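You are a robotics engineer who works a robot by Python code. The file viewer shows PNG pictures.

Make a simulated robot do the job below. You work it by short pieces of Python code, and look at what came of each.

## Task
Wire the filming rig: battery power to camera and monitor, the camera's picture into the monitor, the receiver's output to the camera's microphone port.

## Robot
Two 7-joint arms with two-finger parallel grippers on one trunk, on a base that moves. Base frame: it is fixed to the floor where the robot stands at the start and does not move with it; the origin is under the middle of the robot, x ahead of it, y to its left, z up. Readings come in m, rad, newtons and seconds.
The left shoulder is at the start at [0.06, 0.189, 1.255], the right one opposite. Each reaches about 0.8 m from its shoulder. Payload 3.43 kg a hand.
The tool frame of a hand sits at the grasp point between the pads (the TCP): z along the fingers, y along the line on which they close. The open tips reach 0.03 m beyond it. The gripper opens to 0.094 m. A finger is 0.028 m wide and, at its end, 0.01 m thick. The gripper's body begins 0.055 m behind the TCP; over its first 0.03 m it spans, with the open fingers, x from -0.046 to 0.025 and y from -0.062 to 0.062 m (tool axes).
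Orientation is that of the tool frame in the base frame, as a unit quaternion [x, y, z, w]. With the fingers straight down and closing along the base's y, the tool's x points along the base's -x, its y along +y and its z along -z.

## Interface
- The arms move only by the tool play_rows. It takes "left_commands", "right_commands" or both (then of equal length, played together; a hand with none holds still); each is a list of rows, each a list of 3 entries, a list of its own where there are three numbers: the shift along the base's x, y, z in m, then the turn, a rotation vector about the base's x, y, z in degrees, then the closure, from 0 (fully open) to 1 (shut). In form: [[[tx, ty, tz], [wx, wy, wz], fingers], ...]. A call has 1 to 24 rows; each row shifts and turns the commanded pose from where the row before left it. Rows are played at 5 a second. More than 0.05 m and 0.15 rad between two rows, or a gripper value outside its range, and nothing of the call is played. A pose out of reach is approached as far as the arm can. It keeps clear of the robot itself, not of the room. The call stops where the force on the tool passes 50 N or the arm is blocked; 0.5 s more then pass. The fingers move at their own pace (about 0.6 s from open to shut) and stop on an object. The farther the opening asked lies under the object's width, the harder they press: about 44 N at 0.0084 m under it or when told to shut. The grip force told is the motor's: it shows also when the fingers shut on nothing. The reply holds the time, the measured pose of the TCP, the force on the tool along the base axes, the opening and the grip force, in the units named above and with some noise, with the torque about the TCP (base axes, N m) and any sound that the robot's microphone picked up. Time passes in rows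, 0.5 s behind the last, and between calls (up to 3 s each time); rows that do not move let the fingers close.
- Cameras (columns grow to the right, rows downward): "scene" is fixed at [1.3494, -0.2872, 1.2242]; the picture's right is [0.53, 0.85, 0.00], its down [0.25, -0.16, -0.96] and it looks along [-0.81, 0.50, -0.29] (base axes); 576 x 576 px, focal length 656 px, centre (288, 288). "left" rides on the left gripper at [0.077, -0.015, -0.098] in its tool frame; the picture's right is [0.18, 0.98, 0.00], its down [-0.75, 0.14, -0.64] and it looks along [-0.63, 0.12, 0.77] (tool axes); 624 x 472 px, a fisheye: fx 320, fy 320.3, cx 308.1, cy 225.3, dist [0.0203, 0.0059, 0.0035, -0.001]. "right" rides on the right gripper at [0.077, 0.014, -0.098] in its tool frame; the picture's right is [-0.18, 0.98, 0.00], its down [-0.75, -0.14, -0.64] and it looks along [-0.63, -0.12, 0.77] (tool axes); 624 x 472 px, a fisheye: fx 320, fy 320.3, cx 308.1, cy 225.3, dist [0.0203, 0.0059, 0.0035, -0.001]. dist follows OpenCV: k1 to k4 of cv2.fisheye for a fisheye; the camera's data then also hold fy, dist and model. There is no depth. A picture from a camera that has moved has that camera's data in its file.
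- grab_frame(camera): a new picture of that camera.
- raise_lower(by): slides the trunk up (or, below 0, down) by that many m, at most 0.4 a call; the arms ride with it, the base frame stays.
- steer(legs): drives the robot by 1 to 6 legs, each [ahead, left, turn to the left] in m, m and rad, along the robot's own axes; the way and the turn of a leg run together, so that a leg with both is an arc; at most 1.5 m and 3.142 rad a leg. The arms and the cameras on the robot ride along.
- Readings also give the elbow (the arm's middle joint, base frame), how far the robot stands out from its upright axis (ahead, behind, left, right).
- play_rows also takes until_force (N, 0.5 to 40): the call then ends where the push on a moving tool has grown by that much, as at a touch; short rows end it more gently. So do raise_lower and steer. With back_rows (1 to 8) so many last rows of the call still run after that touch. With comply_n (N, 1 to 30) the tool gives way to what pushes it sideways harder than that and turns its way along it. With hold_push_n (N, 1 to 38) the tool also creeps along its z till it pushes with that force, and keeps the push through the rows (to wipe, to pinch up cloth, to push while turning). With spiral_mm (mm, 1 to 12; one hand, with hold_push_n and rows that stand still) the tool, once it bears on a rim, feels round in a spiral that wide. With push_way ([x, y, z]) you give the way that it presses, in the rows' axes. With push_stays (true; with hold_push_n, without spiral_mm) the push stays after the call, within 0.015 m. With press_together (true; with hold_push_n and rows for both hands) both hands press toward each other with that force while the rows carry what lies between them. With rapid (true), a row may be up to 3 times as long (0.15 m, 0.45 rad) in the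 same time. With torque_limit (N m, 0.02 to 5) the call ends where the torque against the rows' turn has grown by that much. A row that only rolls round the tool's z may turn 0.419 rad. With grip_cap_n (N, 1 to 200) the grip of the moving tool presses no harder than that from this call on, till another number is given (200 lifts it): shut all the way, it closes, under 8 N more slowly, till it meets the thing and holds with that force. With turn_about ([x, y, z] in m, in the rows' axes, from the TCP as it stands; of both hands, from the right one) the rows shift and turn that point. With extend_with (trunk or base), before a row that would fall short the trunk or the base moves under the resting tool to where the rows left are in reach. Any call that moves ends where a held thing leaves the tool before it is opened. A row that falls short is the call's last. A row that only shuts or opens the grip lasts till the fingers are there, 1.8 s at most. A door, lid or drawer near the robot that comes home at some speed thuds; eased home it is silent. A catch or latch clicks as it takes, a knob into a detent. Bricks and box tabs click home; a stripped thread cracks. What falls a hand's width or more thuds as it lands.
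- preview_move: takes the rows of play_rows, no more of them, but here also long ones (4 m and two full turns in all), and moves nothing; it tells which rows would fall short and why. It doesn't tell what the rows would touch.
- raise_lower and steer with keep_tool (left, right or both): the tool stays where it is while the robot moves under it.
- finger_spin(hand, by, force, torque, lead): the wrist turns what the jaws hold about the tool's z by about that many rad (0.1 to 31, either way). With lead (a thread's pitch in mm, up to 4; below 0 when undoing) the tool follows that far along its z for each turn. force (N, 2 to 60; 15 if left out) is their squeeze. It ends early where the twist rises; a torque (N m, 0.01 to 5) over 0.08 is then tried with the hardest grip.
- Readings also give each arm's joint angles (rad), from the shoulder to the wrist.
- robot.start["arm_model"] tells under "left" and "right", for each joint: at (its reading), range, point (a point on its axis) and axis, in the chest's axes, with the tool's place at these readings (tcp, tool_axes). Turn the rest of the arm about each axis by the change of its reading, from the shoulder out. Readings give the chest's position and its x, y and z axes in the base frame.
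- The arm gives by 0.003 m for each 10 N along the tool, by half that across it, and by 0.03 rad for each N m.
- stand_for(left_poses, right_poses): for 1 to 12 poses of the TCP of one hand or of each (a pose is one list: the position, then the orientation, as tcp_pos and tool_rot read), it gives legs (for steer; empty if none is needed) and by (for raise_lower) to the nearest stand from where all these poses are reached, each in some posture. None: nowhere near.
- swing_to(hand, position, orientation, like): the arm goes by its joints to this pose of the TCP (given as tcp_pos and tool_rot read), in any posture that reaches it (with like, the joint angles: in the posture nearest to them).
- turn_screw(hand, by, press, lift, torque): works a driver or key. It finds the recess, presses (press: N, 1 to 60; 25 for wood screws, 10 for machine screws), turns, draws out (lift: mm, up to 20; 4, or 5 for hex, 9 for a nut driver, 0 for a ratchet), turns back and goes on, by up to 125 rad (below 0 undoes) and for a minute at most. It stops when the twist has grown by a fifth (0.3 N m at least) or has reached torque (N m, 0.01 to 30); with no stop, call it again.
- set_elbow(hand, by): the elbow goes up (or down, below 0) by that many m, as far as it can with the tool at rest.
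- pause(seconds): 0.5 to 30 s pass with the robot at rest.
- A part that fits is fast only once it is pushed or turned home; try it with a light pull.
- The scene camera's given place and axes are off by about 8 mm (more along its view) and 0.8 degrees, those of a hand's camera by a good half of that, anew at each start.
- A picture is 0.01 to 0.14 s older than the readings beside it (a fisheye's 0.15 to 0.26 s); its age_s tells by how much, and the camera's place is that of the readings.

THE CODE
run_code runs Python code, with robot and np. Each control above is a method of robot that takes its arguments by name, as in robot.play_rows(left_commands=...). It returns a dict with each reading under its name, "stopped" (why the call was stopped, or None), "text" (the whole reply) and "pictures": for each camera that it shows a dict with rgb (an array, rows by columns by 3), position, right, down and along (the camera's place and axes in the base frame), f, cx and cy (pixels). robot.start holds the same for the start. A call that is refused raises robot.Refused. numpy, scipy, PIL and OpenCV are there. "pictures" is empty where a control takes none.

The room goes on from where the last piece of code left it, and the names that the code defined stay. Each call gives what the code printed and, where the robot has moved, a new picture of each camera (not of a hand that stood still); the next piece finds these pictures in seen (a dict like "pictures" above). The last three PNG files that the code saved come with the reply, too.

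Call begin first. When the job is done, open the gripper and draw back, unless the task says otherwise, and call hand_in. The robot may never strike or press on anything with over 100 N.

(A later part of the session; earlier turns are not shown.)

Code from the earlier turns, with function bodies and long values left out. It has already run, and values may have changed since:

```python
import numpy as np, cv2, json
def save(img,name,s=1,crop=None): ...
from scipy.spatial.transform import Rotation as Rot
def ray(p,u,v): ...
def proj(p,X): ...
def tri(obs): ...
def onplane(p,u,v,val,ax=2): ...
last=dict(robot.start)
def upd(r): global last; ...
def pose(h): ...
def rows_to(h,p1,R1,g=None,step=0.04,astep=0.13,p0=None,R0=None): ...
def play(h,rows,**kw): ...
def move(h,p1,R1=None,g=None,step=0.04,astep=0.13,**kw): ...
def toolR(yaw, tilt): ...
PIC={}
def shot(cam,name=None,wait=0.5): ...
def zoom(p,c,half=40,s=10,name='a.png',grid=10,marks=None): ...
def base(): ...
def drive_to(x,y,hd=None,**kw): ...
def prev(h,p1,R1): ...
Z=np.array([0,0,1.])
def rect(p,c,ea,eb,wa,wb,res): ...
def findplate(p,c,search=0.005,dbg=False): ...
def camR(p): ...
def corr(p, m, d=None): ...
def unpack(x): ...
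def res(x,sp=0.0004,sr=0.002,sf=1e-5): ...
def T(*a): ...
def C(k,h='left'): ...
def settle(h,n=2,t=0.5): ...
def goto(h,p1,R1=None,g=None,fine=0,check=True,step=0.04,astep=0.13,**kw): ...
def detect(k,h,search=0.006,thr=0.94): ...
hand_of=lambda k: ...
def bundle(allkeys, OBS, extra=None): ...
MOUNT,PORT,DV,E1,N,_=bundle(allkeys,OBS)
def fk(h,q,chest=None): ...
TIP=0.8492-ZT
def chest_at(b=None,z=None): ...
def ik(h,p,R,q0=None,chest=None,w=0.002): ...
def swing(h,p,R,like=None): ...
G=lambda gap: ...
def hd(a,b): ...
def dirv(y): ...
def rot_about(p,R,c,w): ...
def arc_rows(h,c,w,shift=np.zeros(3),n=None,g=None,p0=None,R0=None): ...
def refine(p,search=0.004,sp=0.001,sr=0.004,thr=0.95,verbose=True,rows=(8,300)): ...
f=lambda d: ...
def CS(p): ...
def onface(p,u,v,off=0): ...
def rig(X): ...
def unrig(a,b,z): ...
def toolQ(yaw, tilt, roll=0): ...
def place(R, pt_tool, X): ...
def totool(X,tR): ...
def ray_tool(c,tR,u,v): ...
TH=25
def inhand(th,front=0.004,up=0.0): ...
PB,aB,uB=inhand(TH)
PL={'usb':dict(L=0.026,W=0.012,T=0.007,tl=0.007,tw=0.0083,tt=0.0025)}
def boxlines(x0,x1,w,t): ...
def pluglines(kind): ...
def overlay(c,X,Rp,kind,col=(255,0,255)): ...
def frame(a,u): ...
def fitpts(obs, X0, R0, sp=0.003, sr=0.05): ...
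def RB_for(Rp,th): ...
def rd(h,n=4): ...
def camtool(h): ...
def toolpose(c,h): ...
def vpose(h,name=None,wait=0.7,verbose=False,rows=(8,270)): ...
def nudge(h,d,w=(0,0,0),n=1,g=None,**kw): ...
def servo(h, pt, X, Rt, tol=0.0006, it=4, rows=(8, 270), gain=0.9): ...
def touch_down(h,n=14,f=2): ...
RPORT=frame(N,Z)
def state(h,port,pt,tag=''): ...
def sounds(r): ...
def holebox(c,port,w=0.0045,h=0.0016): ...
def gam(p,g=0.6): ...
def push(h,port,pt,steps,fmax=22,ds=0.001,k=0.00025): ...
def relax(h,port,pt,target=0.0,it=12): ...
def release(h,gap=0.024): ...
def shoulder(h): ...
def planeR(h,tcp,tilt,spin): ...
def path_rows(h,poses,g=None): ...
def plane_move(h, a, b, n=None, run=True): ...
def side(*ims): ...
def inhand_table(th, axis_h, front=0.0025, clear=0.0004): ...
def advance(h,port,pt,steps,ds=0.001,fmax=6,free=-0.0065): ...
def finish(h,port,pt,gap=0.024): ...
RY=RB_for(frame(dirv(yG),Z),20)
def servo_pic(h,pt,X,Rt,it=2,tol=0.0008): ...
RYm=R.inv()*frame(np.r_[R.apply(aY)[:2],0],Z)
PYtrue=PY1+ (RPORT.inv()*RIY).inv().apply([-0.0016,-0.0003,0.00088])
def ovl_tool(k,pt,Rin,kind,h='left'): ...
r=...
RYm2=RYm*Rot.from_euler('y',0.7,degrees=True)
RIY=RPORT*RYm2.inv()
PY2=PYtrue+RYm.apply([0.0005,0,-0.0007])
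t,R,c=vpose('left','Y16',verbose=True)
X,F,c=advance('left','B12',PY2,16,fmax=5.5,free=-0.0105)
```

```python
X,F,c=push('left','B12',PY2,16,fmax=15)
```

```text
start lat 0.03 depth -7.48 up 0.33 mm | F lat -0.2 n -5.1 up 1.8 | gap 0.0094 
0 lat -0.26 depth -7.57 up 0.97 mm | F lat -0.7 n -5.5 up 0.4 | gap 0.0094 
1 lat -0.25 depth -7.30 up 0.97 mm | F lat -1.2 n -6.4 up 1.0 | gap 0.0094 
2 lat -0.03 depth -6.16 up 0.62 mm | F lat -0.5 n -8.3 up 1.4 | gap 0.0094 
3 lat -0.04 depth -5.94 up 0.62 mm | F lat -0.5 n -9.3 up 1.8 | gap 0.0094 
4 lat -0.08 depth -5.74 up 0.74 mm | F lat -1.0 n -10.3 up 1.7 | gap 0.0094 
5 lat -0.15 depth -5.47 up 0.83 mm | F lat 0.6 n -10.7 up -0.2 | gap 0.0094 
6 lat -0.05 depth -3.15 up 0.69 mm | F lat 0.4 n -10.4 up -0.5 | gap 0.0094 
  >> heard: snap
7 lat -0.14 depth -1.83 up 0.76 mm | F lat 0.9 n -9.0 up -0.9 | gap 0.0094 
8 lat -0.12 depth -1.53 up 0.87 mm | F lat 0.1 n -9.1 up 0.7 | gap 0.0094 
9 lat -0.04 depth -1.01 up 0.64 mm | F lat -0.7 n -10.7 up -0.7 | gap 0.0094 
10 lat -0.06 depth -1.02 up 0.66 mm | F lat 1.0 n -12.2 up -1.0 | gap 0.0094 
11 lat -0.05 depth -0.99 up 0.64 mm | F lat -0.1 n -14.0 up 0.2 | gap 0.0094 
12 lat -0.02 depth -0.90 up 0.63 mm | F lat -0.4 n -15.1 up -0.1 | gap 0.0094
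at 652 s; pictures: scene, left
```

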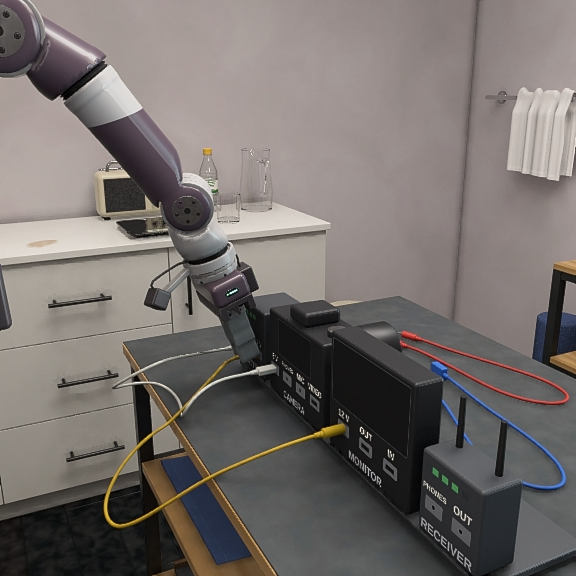

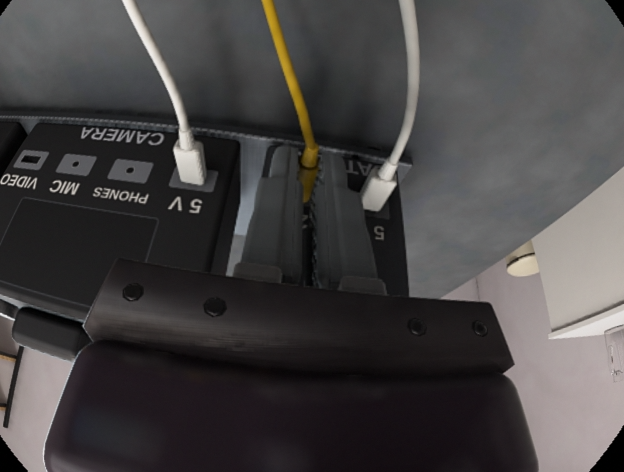

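```python
finish('left','B12',PY2,0.021)
t,R,c=vpose('left','Y17',verbose=True)
zoom(gam(PIC['Y17'],0.7),proj(c,PORT['B12']-0.01*N),(100,35),6,'a.png',marks=overlay(c,PORT['B12'],RPORT,'barrel')+overlay(c,PORT['B5'],RPORT,'usb')+overlay(c,PORT['C5'],RPORT,'usb'))
goto('left',[0.60,0.02,1.04],toolQ(85,15))
zoom(gam(PIC['Y10'],0.8),(30,165),(32,42),12,'b.png')
```

```text
relax lat 0.00 depth -0.88 up 0.62 mm | F lat -0.2 n -15.1 up 0.0 | gap 0.0094 
relax lat 0.02 depth -0.87 up 0.57 mm | F lat -1.3 n -13.0 up -0.7 | gap 0.0094 
relax lat -0.11 depth -1.38 up 0.91 mm | F lat -0.4 n -9.0 up -1.1 | gap 0.0094 
relax lat 0.09 depth -0.75 up 0.46 mm | F lat -0.2 n -4.8 up 0.6 | gap 0.0094 
relax lat -0.02 depth -0.96 up 0.56 mm | F lat 0.5 n -3.7 up 0.4 | gap 0.0094 
relax lat -0.01 depth -0.95 up 0.54 mm | F lat 0.3 n -0.2 up -2.7 | gap 0.0094 
relax lat 0.14 depth -0.74 up 0.35 mm | F lat -0.2 n -0.5 up -0.6 | gap 0.0094 
pull
relax lat 0.13 depth -0.78 up 0.36 mm | F lat -0.3 n 0.2 up -0.1 | gap 0.0094 
relax lat 0.14 depth -0.76 up 0.34 mm | F lat 0.1 n 0.1 up -0.4 | gap 0.0094 
relax lat 0.01 depth -0.97 up 0.55 mm | F lat 1.0 n 2.2 up -0.4 | gap 0.0094 
relax lat -0.02 depth -1.05 up 0.60 mm | F lat 0.7 n 2.5 up -0.3 | gap 0.0094 
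relax lat -0.01 depth -1.03 up 0.58 mm | F lat 0.2 n 0.4 up -0.1 | gap 0.0094 
relax lat -0.00 depth -1.03 up 0.59 mm | F lat -0.4 n 0.5 up -0.0 | gap 0.0094 
relax lat -0.22 depth -1.38 up 0.87 mm | F lat 1.9 n -0.9 up -0.1 | gap 0.0094 
refine ['CPH', 'CMIC', 'CVID'] d mm [ 0.5  -0.22  0.61] deg [ 0.06 -0.14 -0.11] rms 0.03
left at [0.6005 0.0208 1.0389] err mm [ 0.5  0.8 -1.1] deg [0.06 0.24 0.05] F [-0.04, 0.36, 0.35] gap 0.0213
at 671 s; pictures: scene, left, a.png, b.png
```

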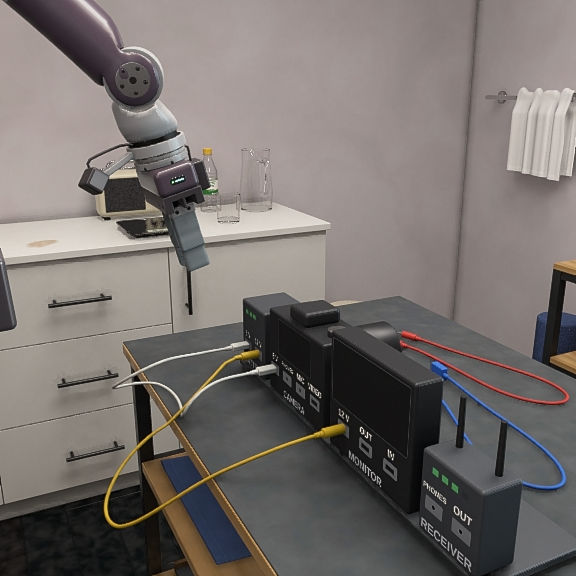

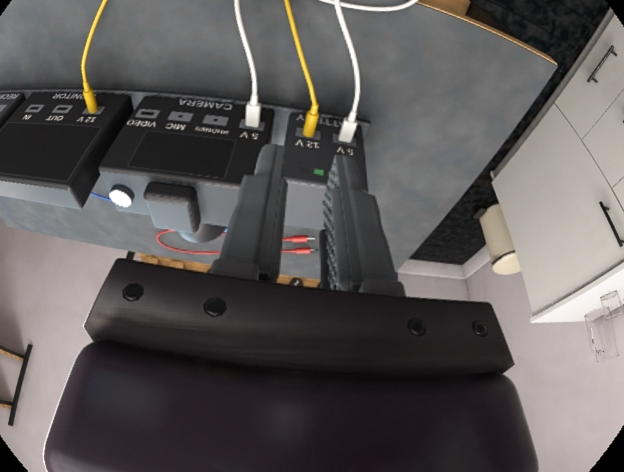

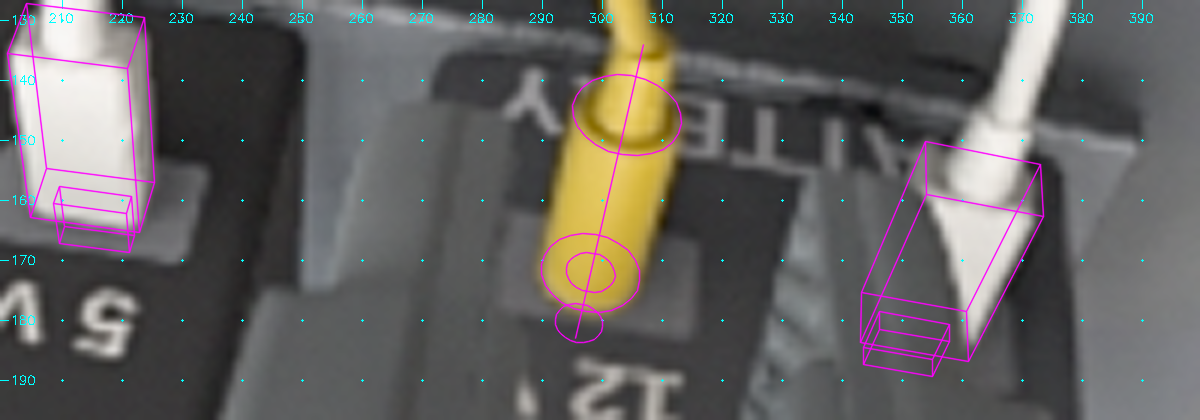

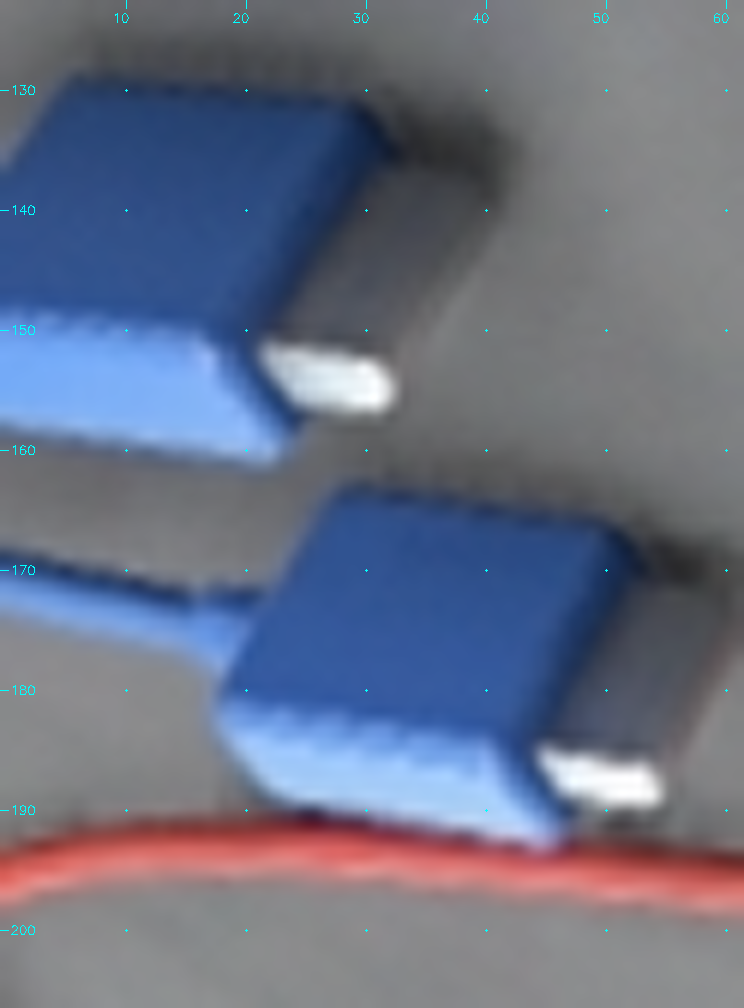

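```python
def stack_port(n,ks=None):
    ims=[];info=[]
    for k,p in PIC.items():
        if 'tcp' not in p or k.startswith('S'): continue
        c=C(k); v=PORT[n]-c['position']; dist=np.linalg.norm(v)
        if dist>0.23 or v@N/dist<0.72: continue
        uv=proj(c,PORT[n])
        if not(15<uv[0]<609 and 10<uv[1]<270): continue
        q,s=findplate(c,PORT[n],0.004)
        if s<0.97: continue
        X=onface(c,*q); im,_,_=rect(c,X,E1,Z,0.014,0.009,0.00007); im=im.astype(float)
        im=im/np.percentile(im,80)*170; ims.append(im); info.append((k,round(dist,3)))
    return ims,info
out=[]
for n in('CVID','MIN','MOUT'):
    ims,info=stack_port(n); print(n,info)
    o=np.argsort([i[1] for i in info])
    out.append(np.vstack([np.clip(np.mean(ims,0),0,255)]+[np.clip(ims[i],0,255) for i in o[:3]]).astype(np.uint8))
save(side(*out),'a.png')
```

```text
CVID [('V2', np.float64(0.199)), ('V5', np.float64(0.217)), ('V6', np.float64(0.2)), ('RV3', np.float64(0.229)), ('RV6', np.float64(0.204)), ('I3', np.float64(0.202)), ('Y5', np.float64(0.207)), ('Y6', np.float64(0.198)), ('Y8', np.float64(0.226))]
MIN [('V6', np.float64(0.22)), ('V8', np.float64(0.203)), ('V9', np.float64(0.199)), ('V11', np.float64(0.201)), ('RV1', np.float64(0.222)), ('RV3', np.float64(0.208)), ('RV6', np.float64(0.223)), ('RH3', np.float64(0.219)), ('Y5', np.float64(0.206)), ('Y6', np.float64(0.196)), ('Y7', np.float64(0.18)), ('Y8', np.float64(0.224))]
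MOUT [('V6', np.float64(0.202)), ('V8', np.float64(0.203)), ('V10', np.float64(0.222)), ('RV3', np.float64(0.202)), ('RV6', np.float64(0.206)), ('RH0', np.float64(0.223)), ('RH3', np.float64(0.21)), ('Y5', np.float64(0.194)), ('Y6', np.float64(0.183)), ('Y8', np.float64(0.213))]
at 671 s; pictures: a.png
```

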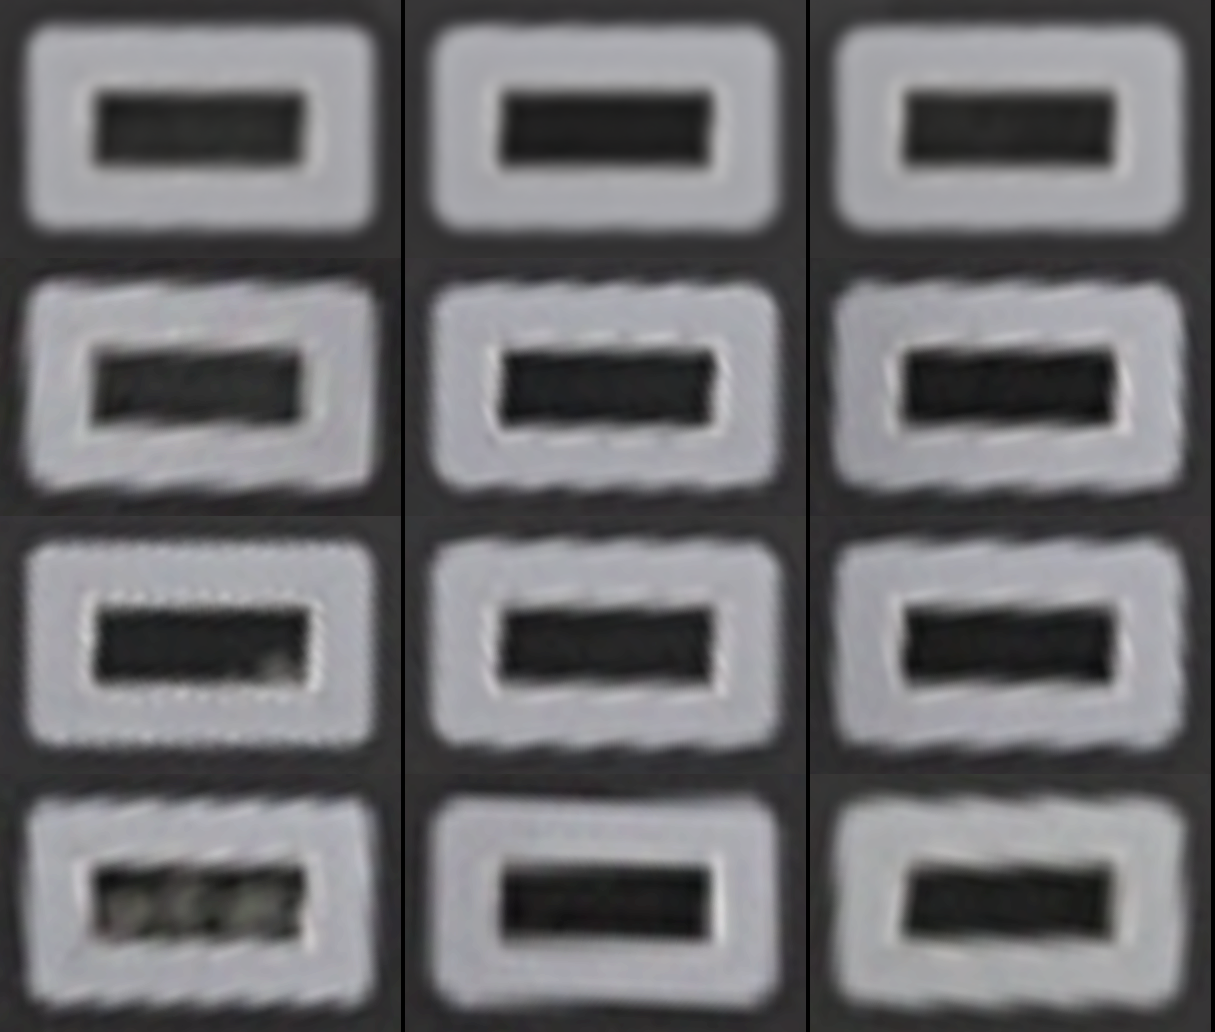

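```python
r=upd(robot.raise_lower(by=0.10)); print(r['stopped'],last['chest position'])
goto('right',[0.97,-0.16,1.16],toolQ(85,3))
drive_to(0.775,-0.36)
print(rig(np.r_[base()[:2],0]),pose('left')[0],pose('right')[0])
goto('right',[1.05,-0.05,1.12],toolQ(85,-10))
p=shot('right','RB0'); save(gam(p,0.7)['rgb'],'a.png',2,(0,0,624,300))
```

```text
None [0.6546, -0.5094, 1.2542]
right at [ 0.9694 -0.161   1.1596] err mm [-0.6 -1.  -0.4] deg [-0.07  0.13 -0.03] F [0.45, -0.46, 0.13] gap 0.0161
base [ 0.7721 -0.3578  1.476 ] 84.6 None [0.551, 0.259, 0.266, 0.331]
[ 0.2512 -0.4604  0.    ] [0.7192 0.1717 1.1397] [ 1.0912 -0.0087  1.1591]
right at [ 1.0507 -0.0507  1.1209] err mm [ 0.7 -0.7  0.9] deg [ 0.09  0.04 -0.13] F [-0.27, 0.19, -0.31] gap 0.0161
at 680 s; pictures: scene, right, left, a.png
```

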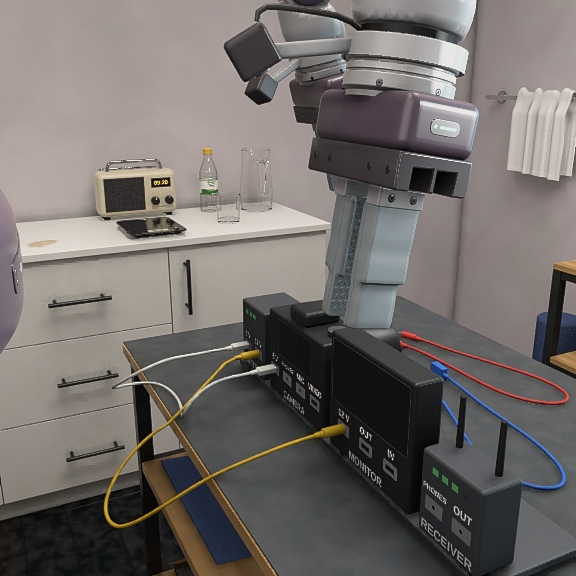

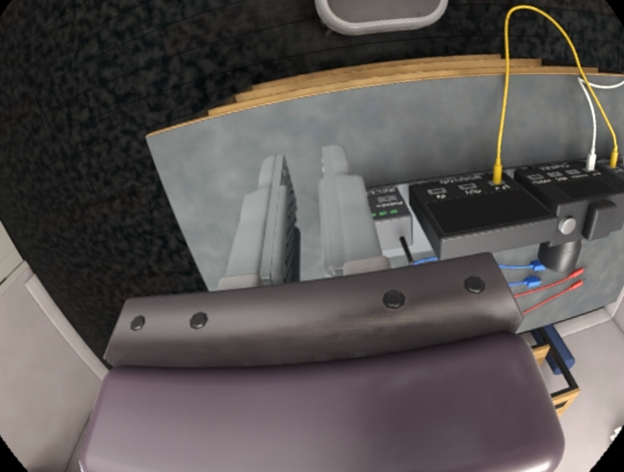

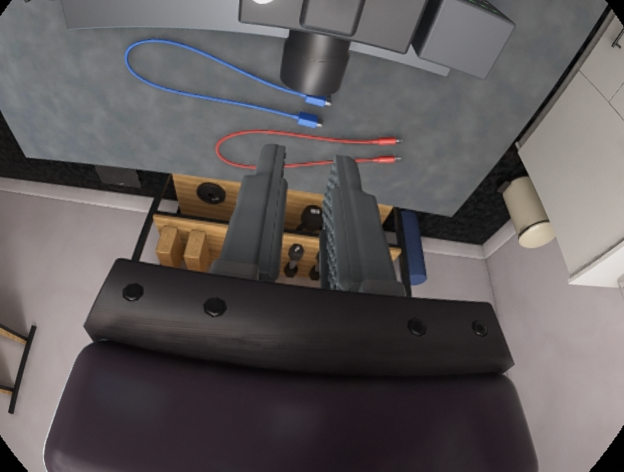

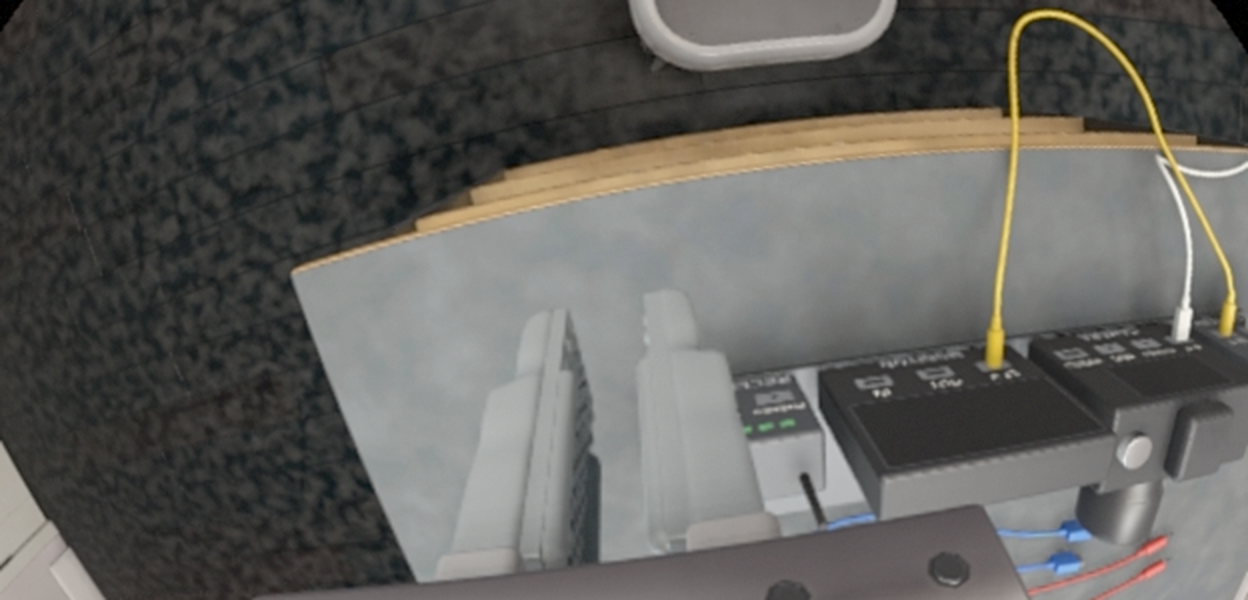

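```python
PIC['B0']=dict(seen['left']); PIC['B0']['tcp']=pose('left')
cr=C('RB0'); cl=C('B0')
for z in (0.0,0.15,0.22,0.30): print('base front',z,rig(onplane(cr,385,31,z)))
print('table corner',rig(onplane(cr,147,135,0.823)),'edge',rig(onplane(cr,400,81,0.823)))
for z in (0.2,0.4,0.6): print('shelf',z,rig(onplane(cr,400,60,z)))
zoom(gam(PIC['B0'],0.7),(315,70),(60,65),8,'a.png')
zoom(gam(PIC['RB0'],0.7),(560,255),(45,45),10,'b.png')
print(rig([0.6956,0.3151,0.83]),rig([0.7029,0.3535,0.83]))
```

```text
base front 0.0 [ 0.2202 -0.2378  0.    ]
base front 0.15 [ 0.2527 -0.2318  0.15  ]
base front 0.22 [ 0.2678 -0.229   0.22  ]
base front 0.3 [ 0.2852 -0.2258  0.3   ]
table corner [ 0.7441 -0.1394  0.823 ] edge [ 0.3881 -0.1387  0.823 ]
shelf 0.2 [ 0.229  -0.1324  0.2   ]
shelf 0.4 [ 0.279  -0.1431  0.4   ]
shelf 0.6 [ 0.3289 -0.1539  0.6   ]
[0.1167 0.2034 0.83  ] [0.1206 0.2422 0.83  ]
at 680 s; pictures: a.png, b.png
```

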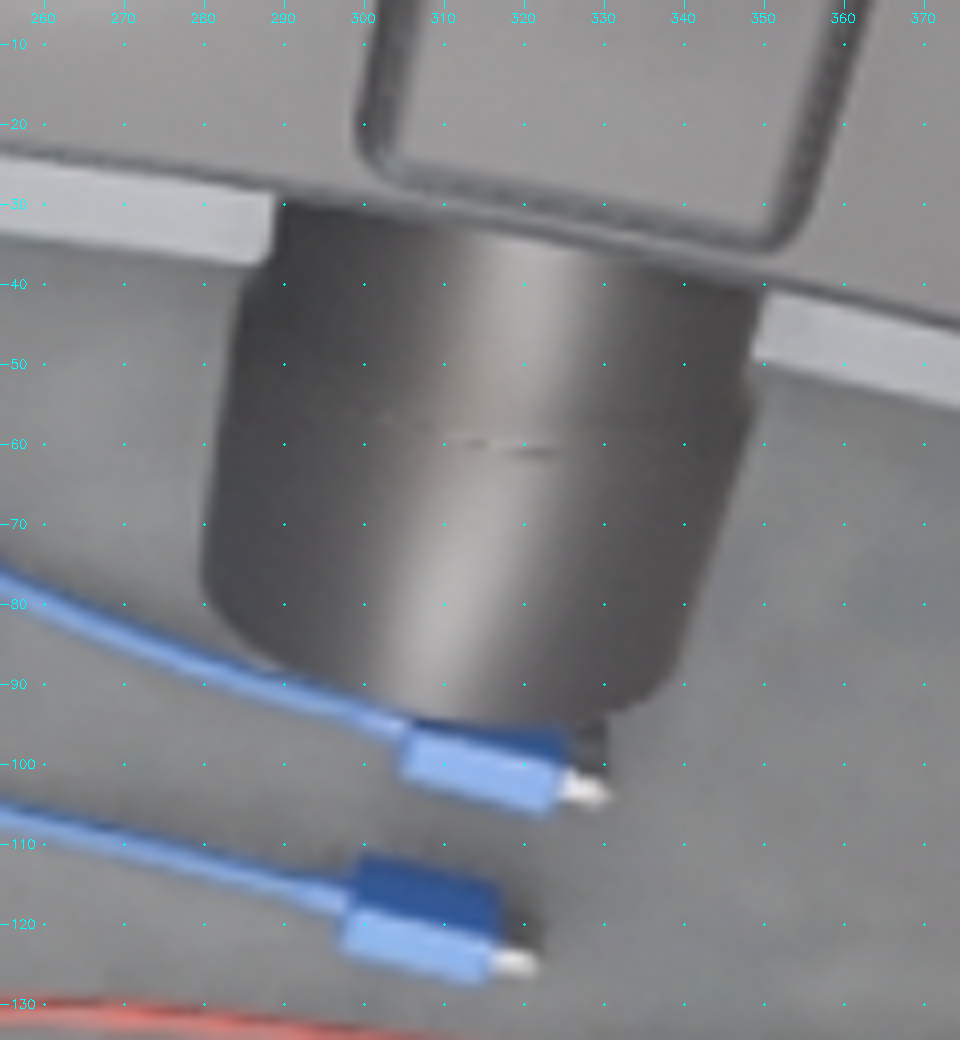

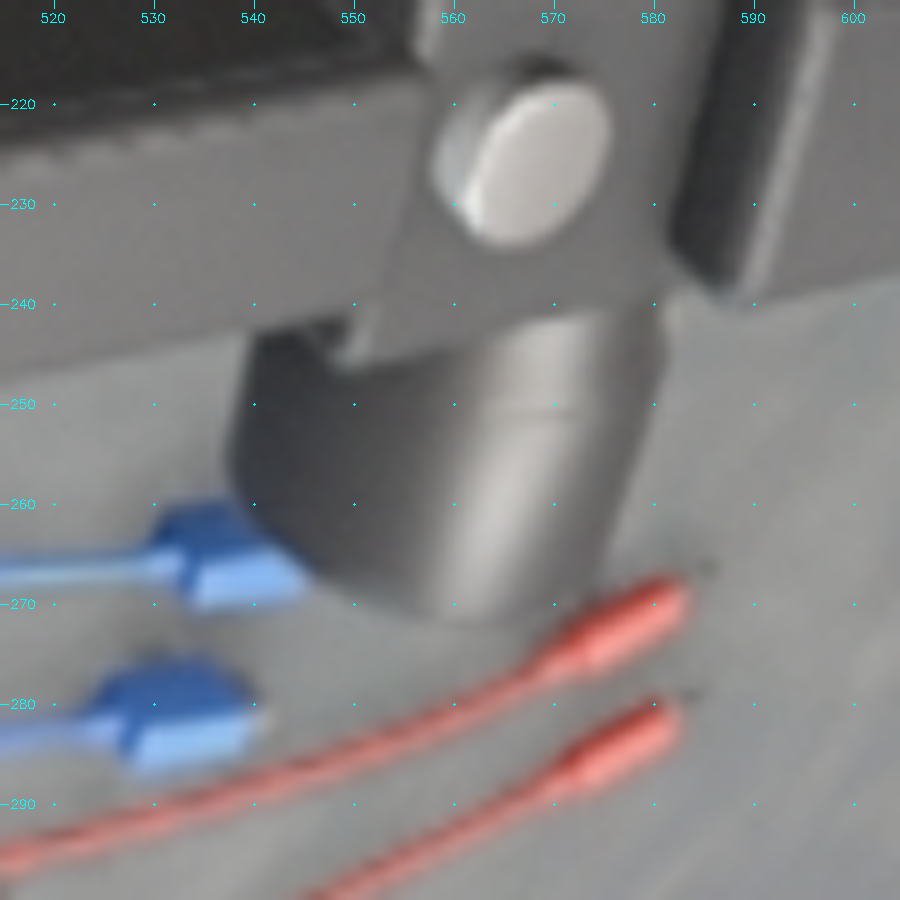

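```python
for z in(0.91,0.925,0.94): print(z,rig(onplane(cl,310,95,z)),rig(onplane(cr,563,272,z)))
print('sides',rig(onplane(cl,280,76,0.89)),rig(onplane(cl,339,87,0.89)))
B1=np.array([0.6956,0.3151,0.833]); B2=np.array([0.7029,0.3535,0.833])
for nm,(u,v,u2,v2) in dict(b1=(324.5,103.5,305,99),b2=(316,124.7,297.5,121)).items():
    a,b=onplane(cl,u,v,0.843),onplane(cl,u2,v2,0.843); print(nm,a,b,hd(b,a),rig(a))
bs=np.r_[unrig(0.25,-0.40,0)[:2],np.radians(85)]; print(bs)
for zc_ in(1.2,1.25,1.3):
    ch=chest_at(bs,zc_); print('chest',zc_)
    for nm,X,ro in(('b2',B2,-12),('b2',B2,-18),('b1',B1,-3),('b1',B1,-8)):
        RA=toolQ(172,0,ro); tp=place(RA,[0.014,0,0.02],X); q,e=ik('left',tp,RA,[0,1.2,0.1,0.9,0,0.8,1.5],ch); print(' ',nm,ro,q,round(e,4))
    Xh=np.array([0.72,0.27,1.04]); RA=toolQ(180,0,-5)
    q,e=ik('left',place(RA,[0.014,0,0.02],Xh),RA,[0,0.8,0.1,0.9,0,0.8,1.5],ch); print('  hA',q,round(e,4))
    Rp=frame(RA.apply([-1,0,0]),RA.apply([0,1,0])); RBx=RB_for(Rp,25)
    q,e=ik('right',place(RBx,PB,Xh),RBx,[0,0.8,0.9,1.2,0,-1.4,1.5],ch); print('  hB',q,round(e,4))
```

```text
0.91 [0.1452 0.1521 0.91  ] [0.1372 0.1622 0.91  ]
0.925 [0.1463 0.1426 0.925 ] [0.1532 0.1462 0.925 ]
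0.94 [0.1473 0.1331 0.94  ] [0.1692 0.1302 0.94  ]
sides [0.1818 0.1457 0.89  ] [0.1133 0.1463 0.89  ]
b1 [0.6976 0.3154 0.843 ] [0.7247 0.3114 0.843 ] 171.62661709371852 [0.1186 0.2038 0.843 ]
b2 [0.7051 0.354  0.843 ] [0.7322 0.3507 0.843 ] 172.94409425408094 [0.1227 0.243  0.843 ]
[ 0.7761 -0.2976  1.4835]
chest 1.2
  b2 -12 [-0.0774  1.3664  0.1305  0.8168 -0.0073  0.6196  1.6015] 0.0
  b2 -18 [-0.0785  1.2626  0.2242  0.9376 -0.0182  0.4043  1.6127] 0.0
  b1 -3 [-0.074   1.334   0.1353  0.8665 -0.0002  0.7546  1.5927] 0.0
  b1 -8 [-0.0748  1.2398  0.211   0.9758 -0.0039  0.5766  1.5966] 0.0
  hA [-0.1444  0.6604  0.2756  1.2531 -0.0248  0.8687  1.8178] 0.0
  hB [-0.4858  0.6915  0.9386  1.2972 -0.0394 -1.4344 -1.5997] 0.0
chest 1.25
  b2 -12 [-0.0775  1.5575  0.0753  0.6733 -0.0072  0.6271  1.6015] 0.0
  b2 -18 [-0.0786  1.4332  0.1903  0.8101 -0.0186  0.3952  1.6133] 0.0
  b1 -3 [-0.0741  1.5127  0.0917  0.7332 -0.0002  0.7527  1.5928] 0.0
  b1 -8 [-0.0749  1.4022  0.1854  0.8545 -0.0041  0.5611  1.5968] 0.0
  hA [-0.1445  0.7297  0.3237  1.2435 -0.0275  0.761   1.8218] 0.0
  hB [-0.4858  0.8734  0.9286  1.1666 -0.0392 -1.4756 -1.6013] 0.0
chest 1.3
  b2 -12 [-0.0776  1.9112 -0.1304  0.406  -0.0063  0.7457  1.6003] 0.0003
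  b2 -18 [-0.0787  1.6611  0.1023  0.6336 -0.0172  0.4317  1.6119] 0.0
  b1 -3 [-0.0742  1.7848 -0.035   0.5193 -0.0002  0.821   1.5929] 0.0001
  b1 -8 [-0.075   1.6134  0.1138  0.6901 -0.0039  0.5859  1.5968] 0.0
  hA [-0.1446  0.819   0.3614  1.2084 -0.0306  0.6691  1.826 ] 0.0
  hB [-0.4858  1.0748  0.8838  1.0301 -0.0392 -1.4957 -1.6021] 0.0
at 680 s; pictures: none, as the robot has not moved
```

```python
r=upd(robot.steer(legs=[[0.058,0,0]])); print(r['stopped'],base(),rig(np.r_[base()[:2],0]),last['chest position'])
B2=np.array([0.704,0.3538,0.833]); yA=172.5
goto('left',[0.68,0.22,1.08],toolQ(130,0,-8),g=G(0.03))
RA=toolQ(yA,0,-12)
goto('left',place(RA,[0.014,0,TIP],[0.70,0.345,1.0]),RA)
goto('left',place(RA,[0.014,0,TIP],np.r_[B2[:2],0.865]+0.008*dirv(yA)),RA,step=0.02,g=G(0.02))
print(last['left_joint angles'],last['chest position'])
t,R,c=vpose('left','B1'); zoom(gam(PIC['B1'],0.8),(300,85),(70,60),7,'a.png')
```

```text
None [ 0.7763 -0.3061  1.478 ] [ 0.2509 -0.4085  0.    ] [0.779, -0.2995, 1.2531]
left at [0.679  0.2214 1.0792] err mm [-1.   1.4 -0.8] deg [ 0.2   0.22 -0.03] F [0.01, 0.33, -0.04] gap 0.0304
left at [0.6872 0.3421 1.0276] err mm [1.8 0.9 1. ] deg [-0.05 -0.23 -0.14] F [-0.07, -0.25, 0.0] gap 0.0304
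left at [0.6806 0.3527 0.8917] err mm [-0.9  1.6  0.1] deg [0.32 0.06 0.13] F [-0.16, 0.35, -0.19] gap 0.0202
[-0.052, 1.428, 0.056, 0.853, -0.007, 0.588, 1.59] [0.7795, -0.2995, 1.2537]
at 690 s; pictures: scene, right, left, a.png
```

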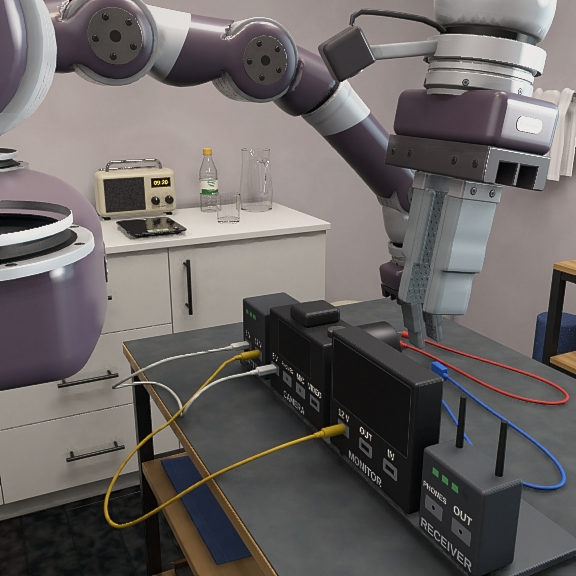

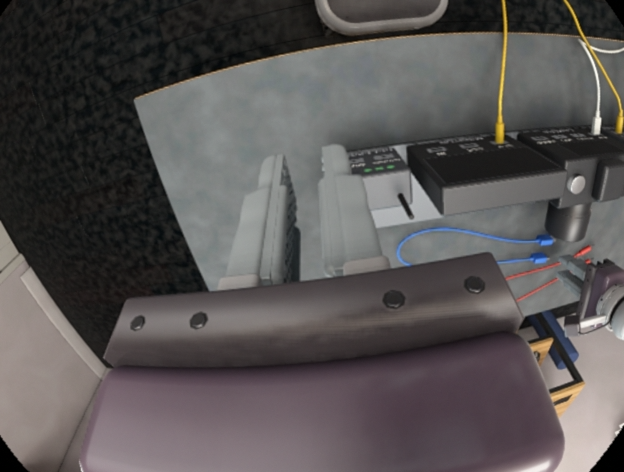

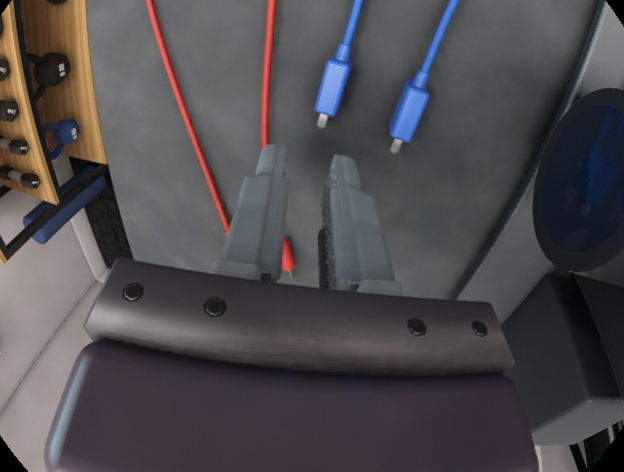

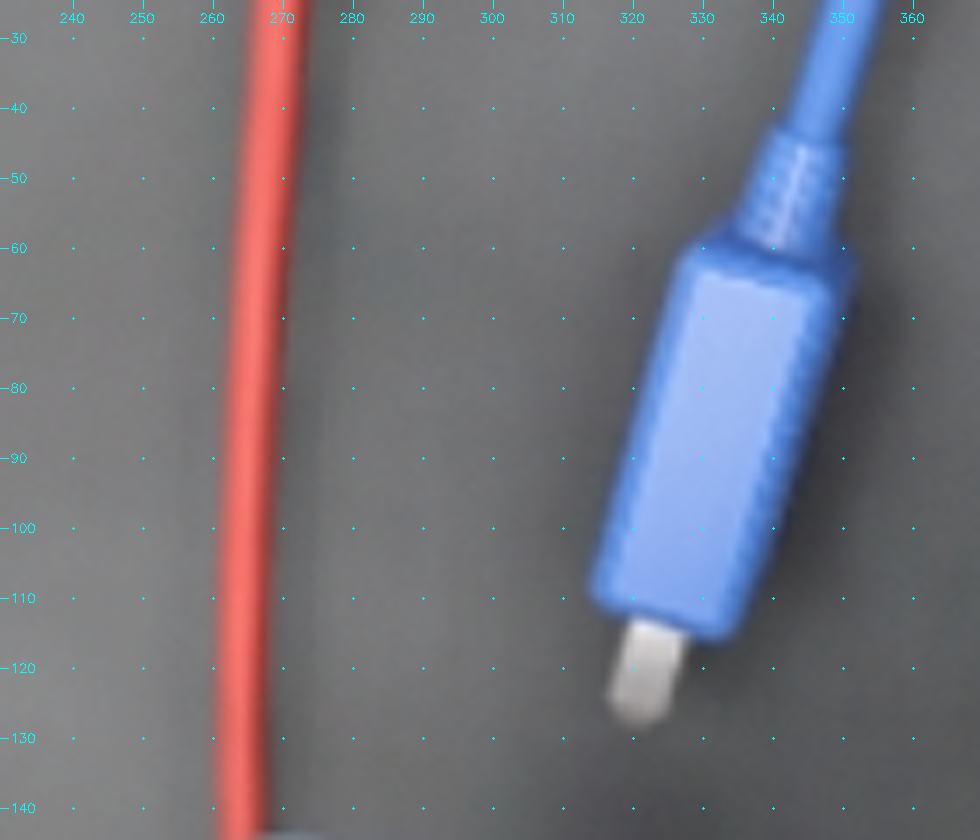

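```python
ZT=0.8228
PL['hdmi']=dict(L=0.026,W=0.020,T=0.0105,tl=0.009,tw=0.014,tt=0.0045)
a1,a2=[onplane(c,u,v,ZT+0.020) for u,v in((338,62.5),(323.5,113.7))]; yA=hd(a1,a2); print(a1,a2,yA,np.linalg.norm(a2-a1))
print('b1',[onplane(c,u,v,ZT+0.020) for u,v in((417,88),(400,139))])
RA=toolQ(yA,0,-12)
Xt=np.r_[a2[:2],ZT+0.011]+0.002*dirv(yA)     # tongue's root, at mid height
PT=np.array([0.014,-0.001,0.0215])
servo('left',PT,Xt+[0,0,0.014],RA,tol=0.001,it=1)
play('left',[[[0,0,0],[0,0,0],G(0.015)]]*2)
t,R,c=servo('left',PT,Xt+[0,0,0.002],RA,tol=0.001,it=1)
t,R,c=vpose('left','B2',0); 
Rp=frame(dirv(yA),dirv(yA+90)); Xp=np.r_[a2[:2],ZT+0.010]
zoom(gam(PIC['B2'],0.8),(312,135),(40,50),9,'a.png',marks=overlay(c,Xp,Rp,'hdmi'))
```

```text
[0.7307 0.3505 0.8428] [0.7042 0.3553 0.8428] 169.74489288714872 0.026899737814681694
b1 [array([0.7244, 0.3127, 0.8428]), array([0.6973, 0.3159, 0.8428])]
 servo err mm [  7.97   0.18 -23.34] deg [-0.22 -0.04 -2.72] NO PORTS
 servo err mm [ 0.23  1.25 -0.95] deg [ 0.1  -0.17 -0.25] NO PORTS
 servo err mm [  0.02   0.83 -13.54] deg [ 0.14 -0.17 -0.24] NO PORTS
 servo err mm [ 0.29 -0.11 -0.43] deg [ 0.1  -0.24 -0.28] NO PORTS
at 695 s; pictures: scene, left, a.png
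```

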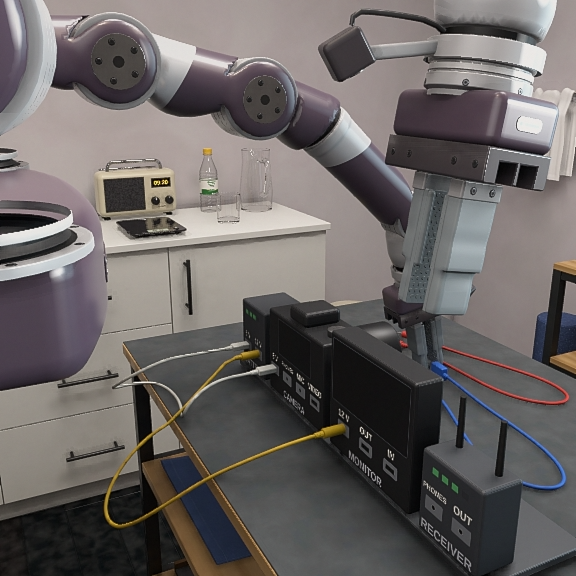

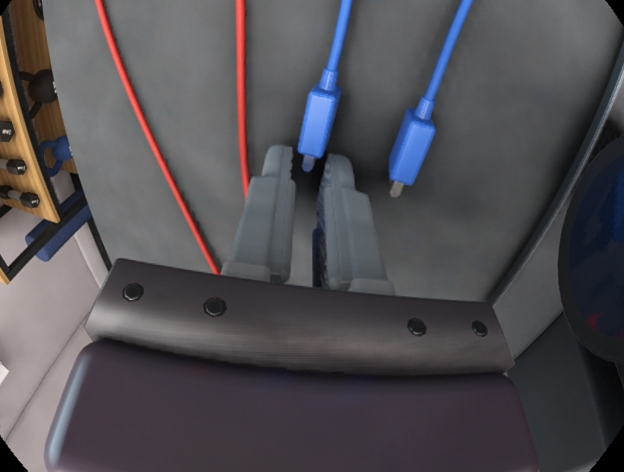

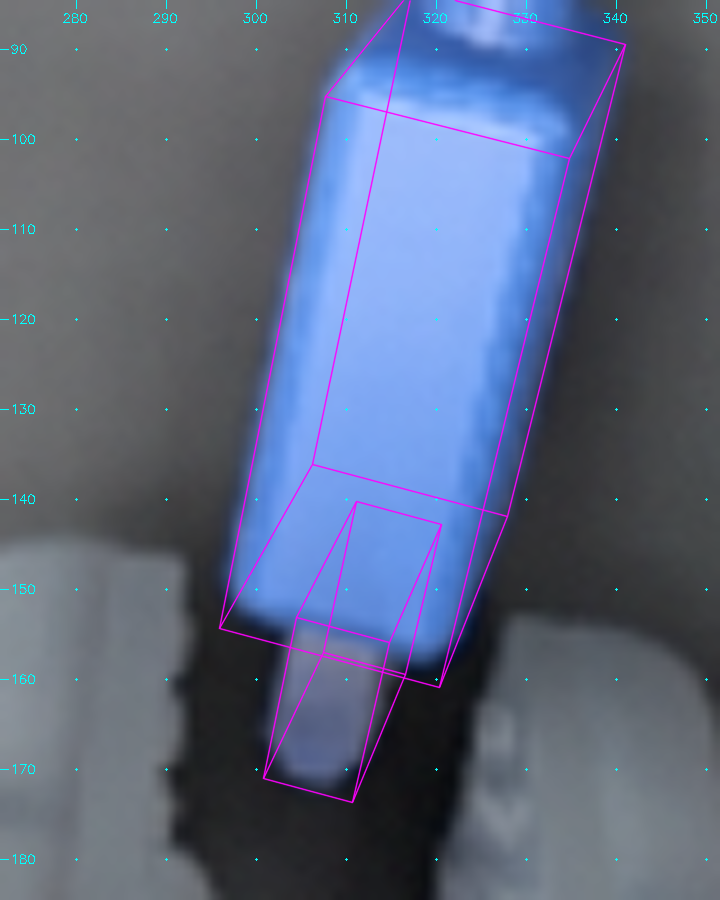

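```python
t,R,c=touch_down('left',n=8)
play('left',[[[0,0,0.0005],[0,0,0],G(0.011)],[[0,0,0],[0,0,0],G(0.0075)],[[0,0,0],[0,0,0],G(0.0075)]])
print(last['left_finger_gap'])
nudge('left',-0.0028*dirv(yA),n=2)
play('left',[[[0,0,0],[0,0,0],1.0]]*3)
print(last['left_finger_gap'],last['left_grip_force'],last['left_force'])
nudge('left',[0,0,0.025],n=4)
print(last['left_finger_gap'])
t,R,c=vpose('left','B3')
PAh=np.array([0.0143,-0.001,0.0205]); RAin=frame([-1,0,0],[0,1,0])
zoom(gam(PIC['B3'],0.8),(312,135),(40,50),9,'a.png',marks=overlay(c,t+R.apply(PAh),R*RAin,'hdmi'))
```

```text
STOPPED: stopped in row 8 (left hand): the force on the tool changed by as much as was asked; the commanded pose now lies on the row's line, as far along as the tool got
down at [0.688  0.3526 0.8536] [0.68, -0.5, 0.74]
0.0085
0.0035 44.3 [-0.6, 0.3, 0.3]
0.0035
at 704 s; pictures: scene, left, a.png
```

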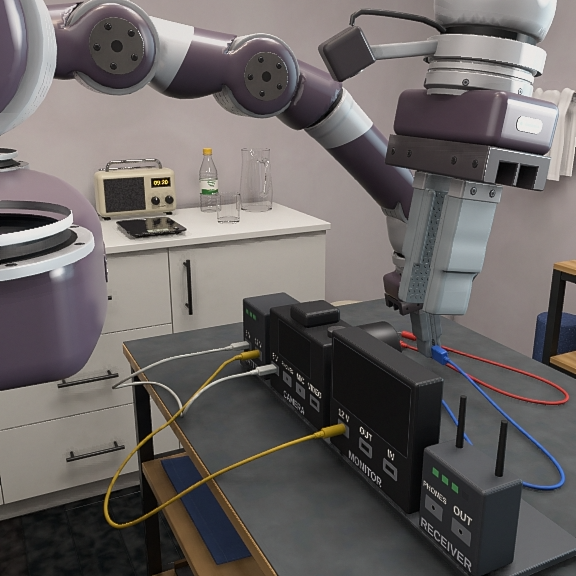

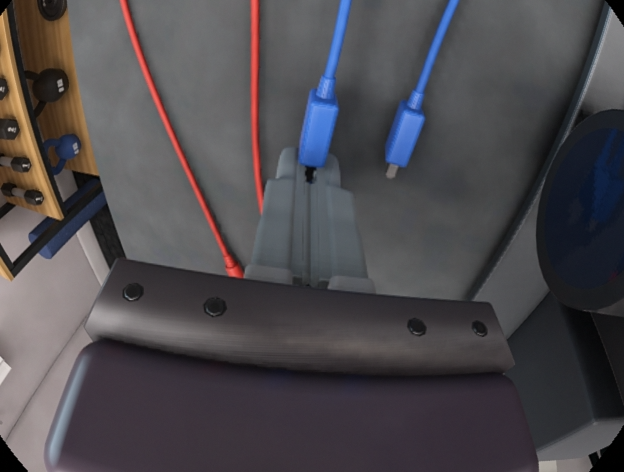

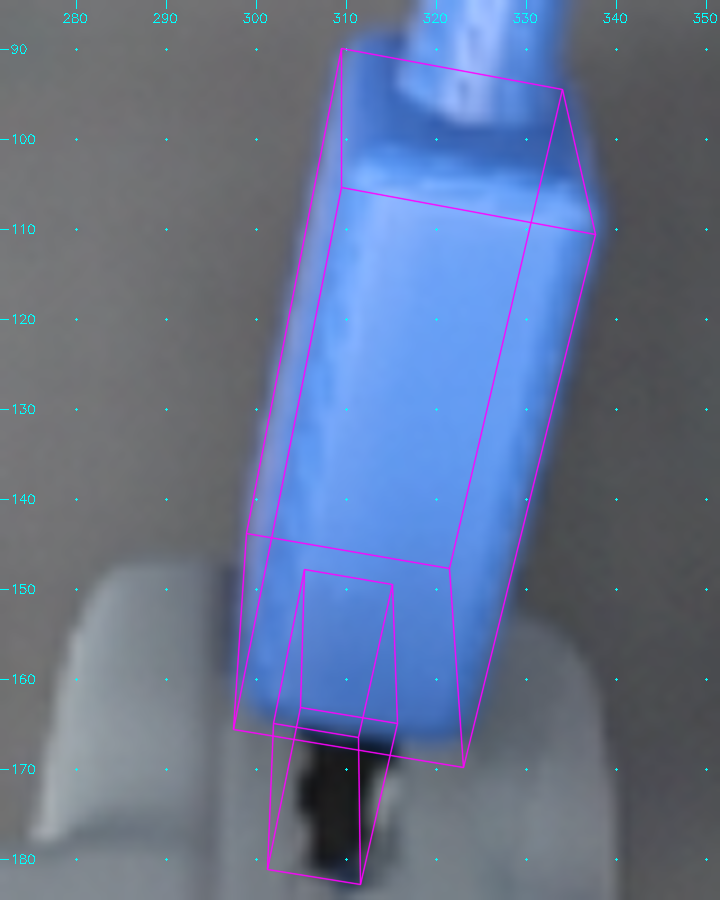

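```python
Xh=np.array([0.755,0.30,1.055]); beta=hd(shoulder('right'),Xh+[0.02,0,0]); yH=beta+65; print(beta,yH)
RA=toolQ(yH,0,-4)
goto('left',place(RA,PAh,[0.73,0.33,0.95]),RA,step=0.012)
goto('left',place(RA,PAh,Xh),RA,step=0.012); print(last['left_joint angles'])
p1=np.array([1.02,0.04,1.13])
goto('right',p1,planeR('right',p1,0,0),g=G(0.034)); print(last['right_joint angles'])
p2=np.array([0.87,0.17,1.085])
plane_move('right',(p1,0,0),(p2,90,-90))
```

```text
109.61505936210857 174.61505936210858
left at [0.7154 0.3287 0.9716] err mm [-0.1 -0.2  1.2] deg [ 0.35 -0.28 -0.13] F [0.15, -0.54, -0.57] gap 0.0035
left at [0.7395 0.2989 1.0763] err mm [-1.  -0.   0.9] deg [ 0.13 -0.04 -0.12] F [0.3, -0.18, -0.43] gap 0.0035
[-0.178, 0.953, 0.049, 1.154, -0.014, 0.915, 1.756]
right at [1.0193 0.0405 1.1308] err mm [-0.7  0.5  0.8] deg [ 0.17  0.15 -0.15] F [0.06, -0.14, -0.23] gap 0.0342
[0.066, 0.175, 0.232, 2.145, 0.003, 0.586, -0.012]
23 every row is in reach
right [0.8698 0.1705 1.0847] [-0.33, 0.497, 1.009, 1.768, 0.0, -1.705, -1.574]
at 717 s; pictures: scene, right, left
```

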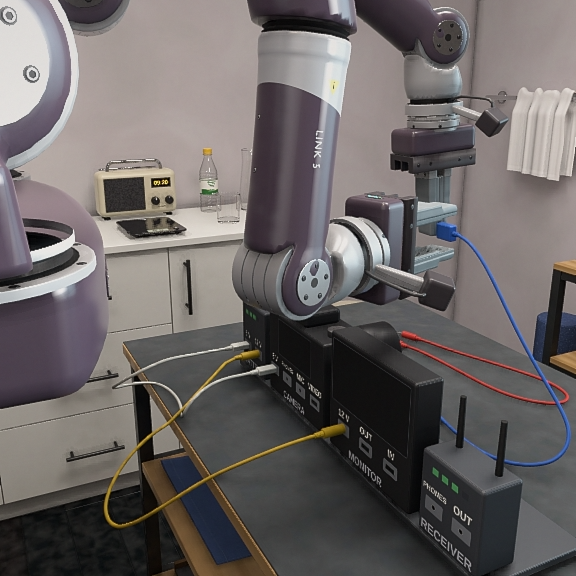

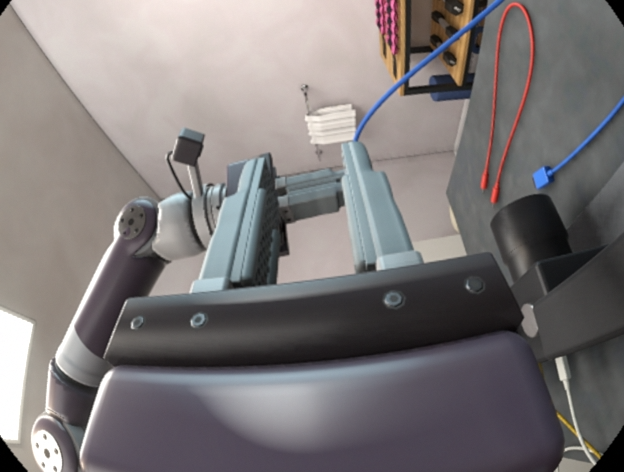

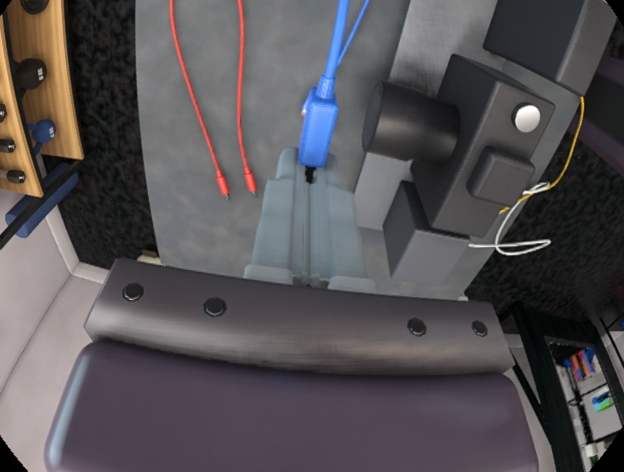

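```python
tl,Rl,cl=vpose('left','B4')
Xp0=tl+Rl.apply(PAh+[0.0005,0,0]); Rp0=Rl*RAin; print(Xp0,Rp0.as_matrix())
RB=RB_for(Rp0,TH)
goto('right',place(RB,PB,Xp0+Rp0.apply([-0.025,0,0.06])),RB,step=0.015)
goto('right',place(RB,PB,Xp0+Rp0.apply([-0.012,0,0.03])),RB,step=0.01)
print(last['right_joint angles'])
tr,Rr,cr=vpose('right','RB1'); tl,Rl,cl=vpose('left','B5',0)
a=zoom(gam(PIC['RB1'],0.8),proj(cr,Xp0+Rp0.apply([-0.013,0,0])),(35,40),10,None,marks=overlay(cr,Xp0,Rp0,'hdmi'))
b=zoom(gam(PIC['B5'],0.8),(316,130),(30,48),8,None,marks=overlay(cl,Xp0,Rp0,'hdmi'))
save(side(a,b),'a.png')
```

```text
[0.754  0.2997 1.0556] [[-0.9954  0.0058 -0.0955]
 [ 0.0957  0.0706 -0.9929]
 [ 0.001  -0.9975 -0.0708]]
right at [0.8013 0.215  1.0502] err mm [ 1.8 -1.4  0.2] deg [ 0.01 -0.29  0.05] F [0.22, 0.2, 0.22] gap 0.0342
right at [0.7887 0.2486 1.0491] err mm [-0.7  1.1 -3. ] deg [0.32 0.26 0.05] F [-0.14, 0.1, 0.15] gap 0.0342
[-0.443, 0.841, 0.855, 1.342, 0.009, -1.541, -1.599]
at 723 s; pictures: scene, right, a.png
```

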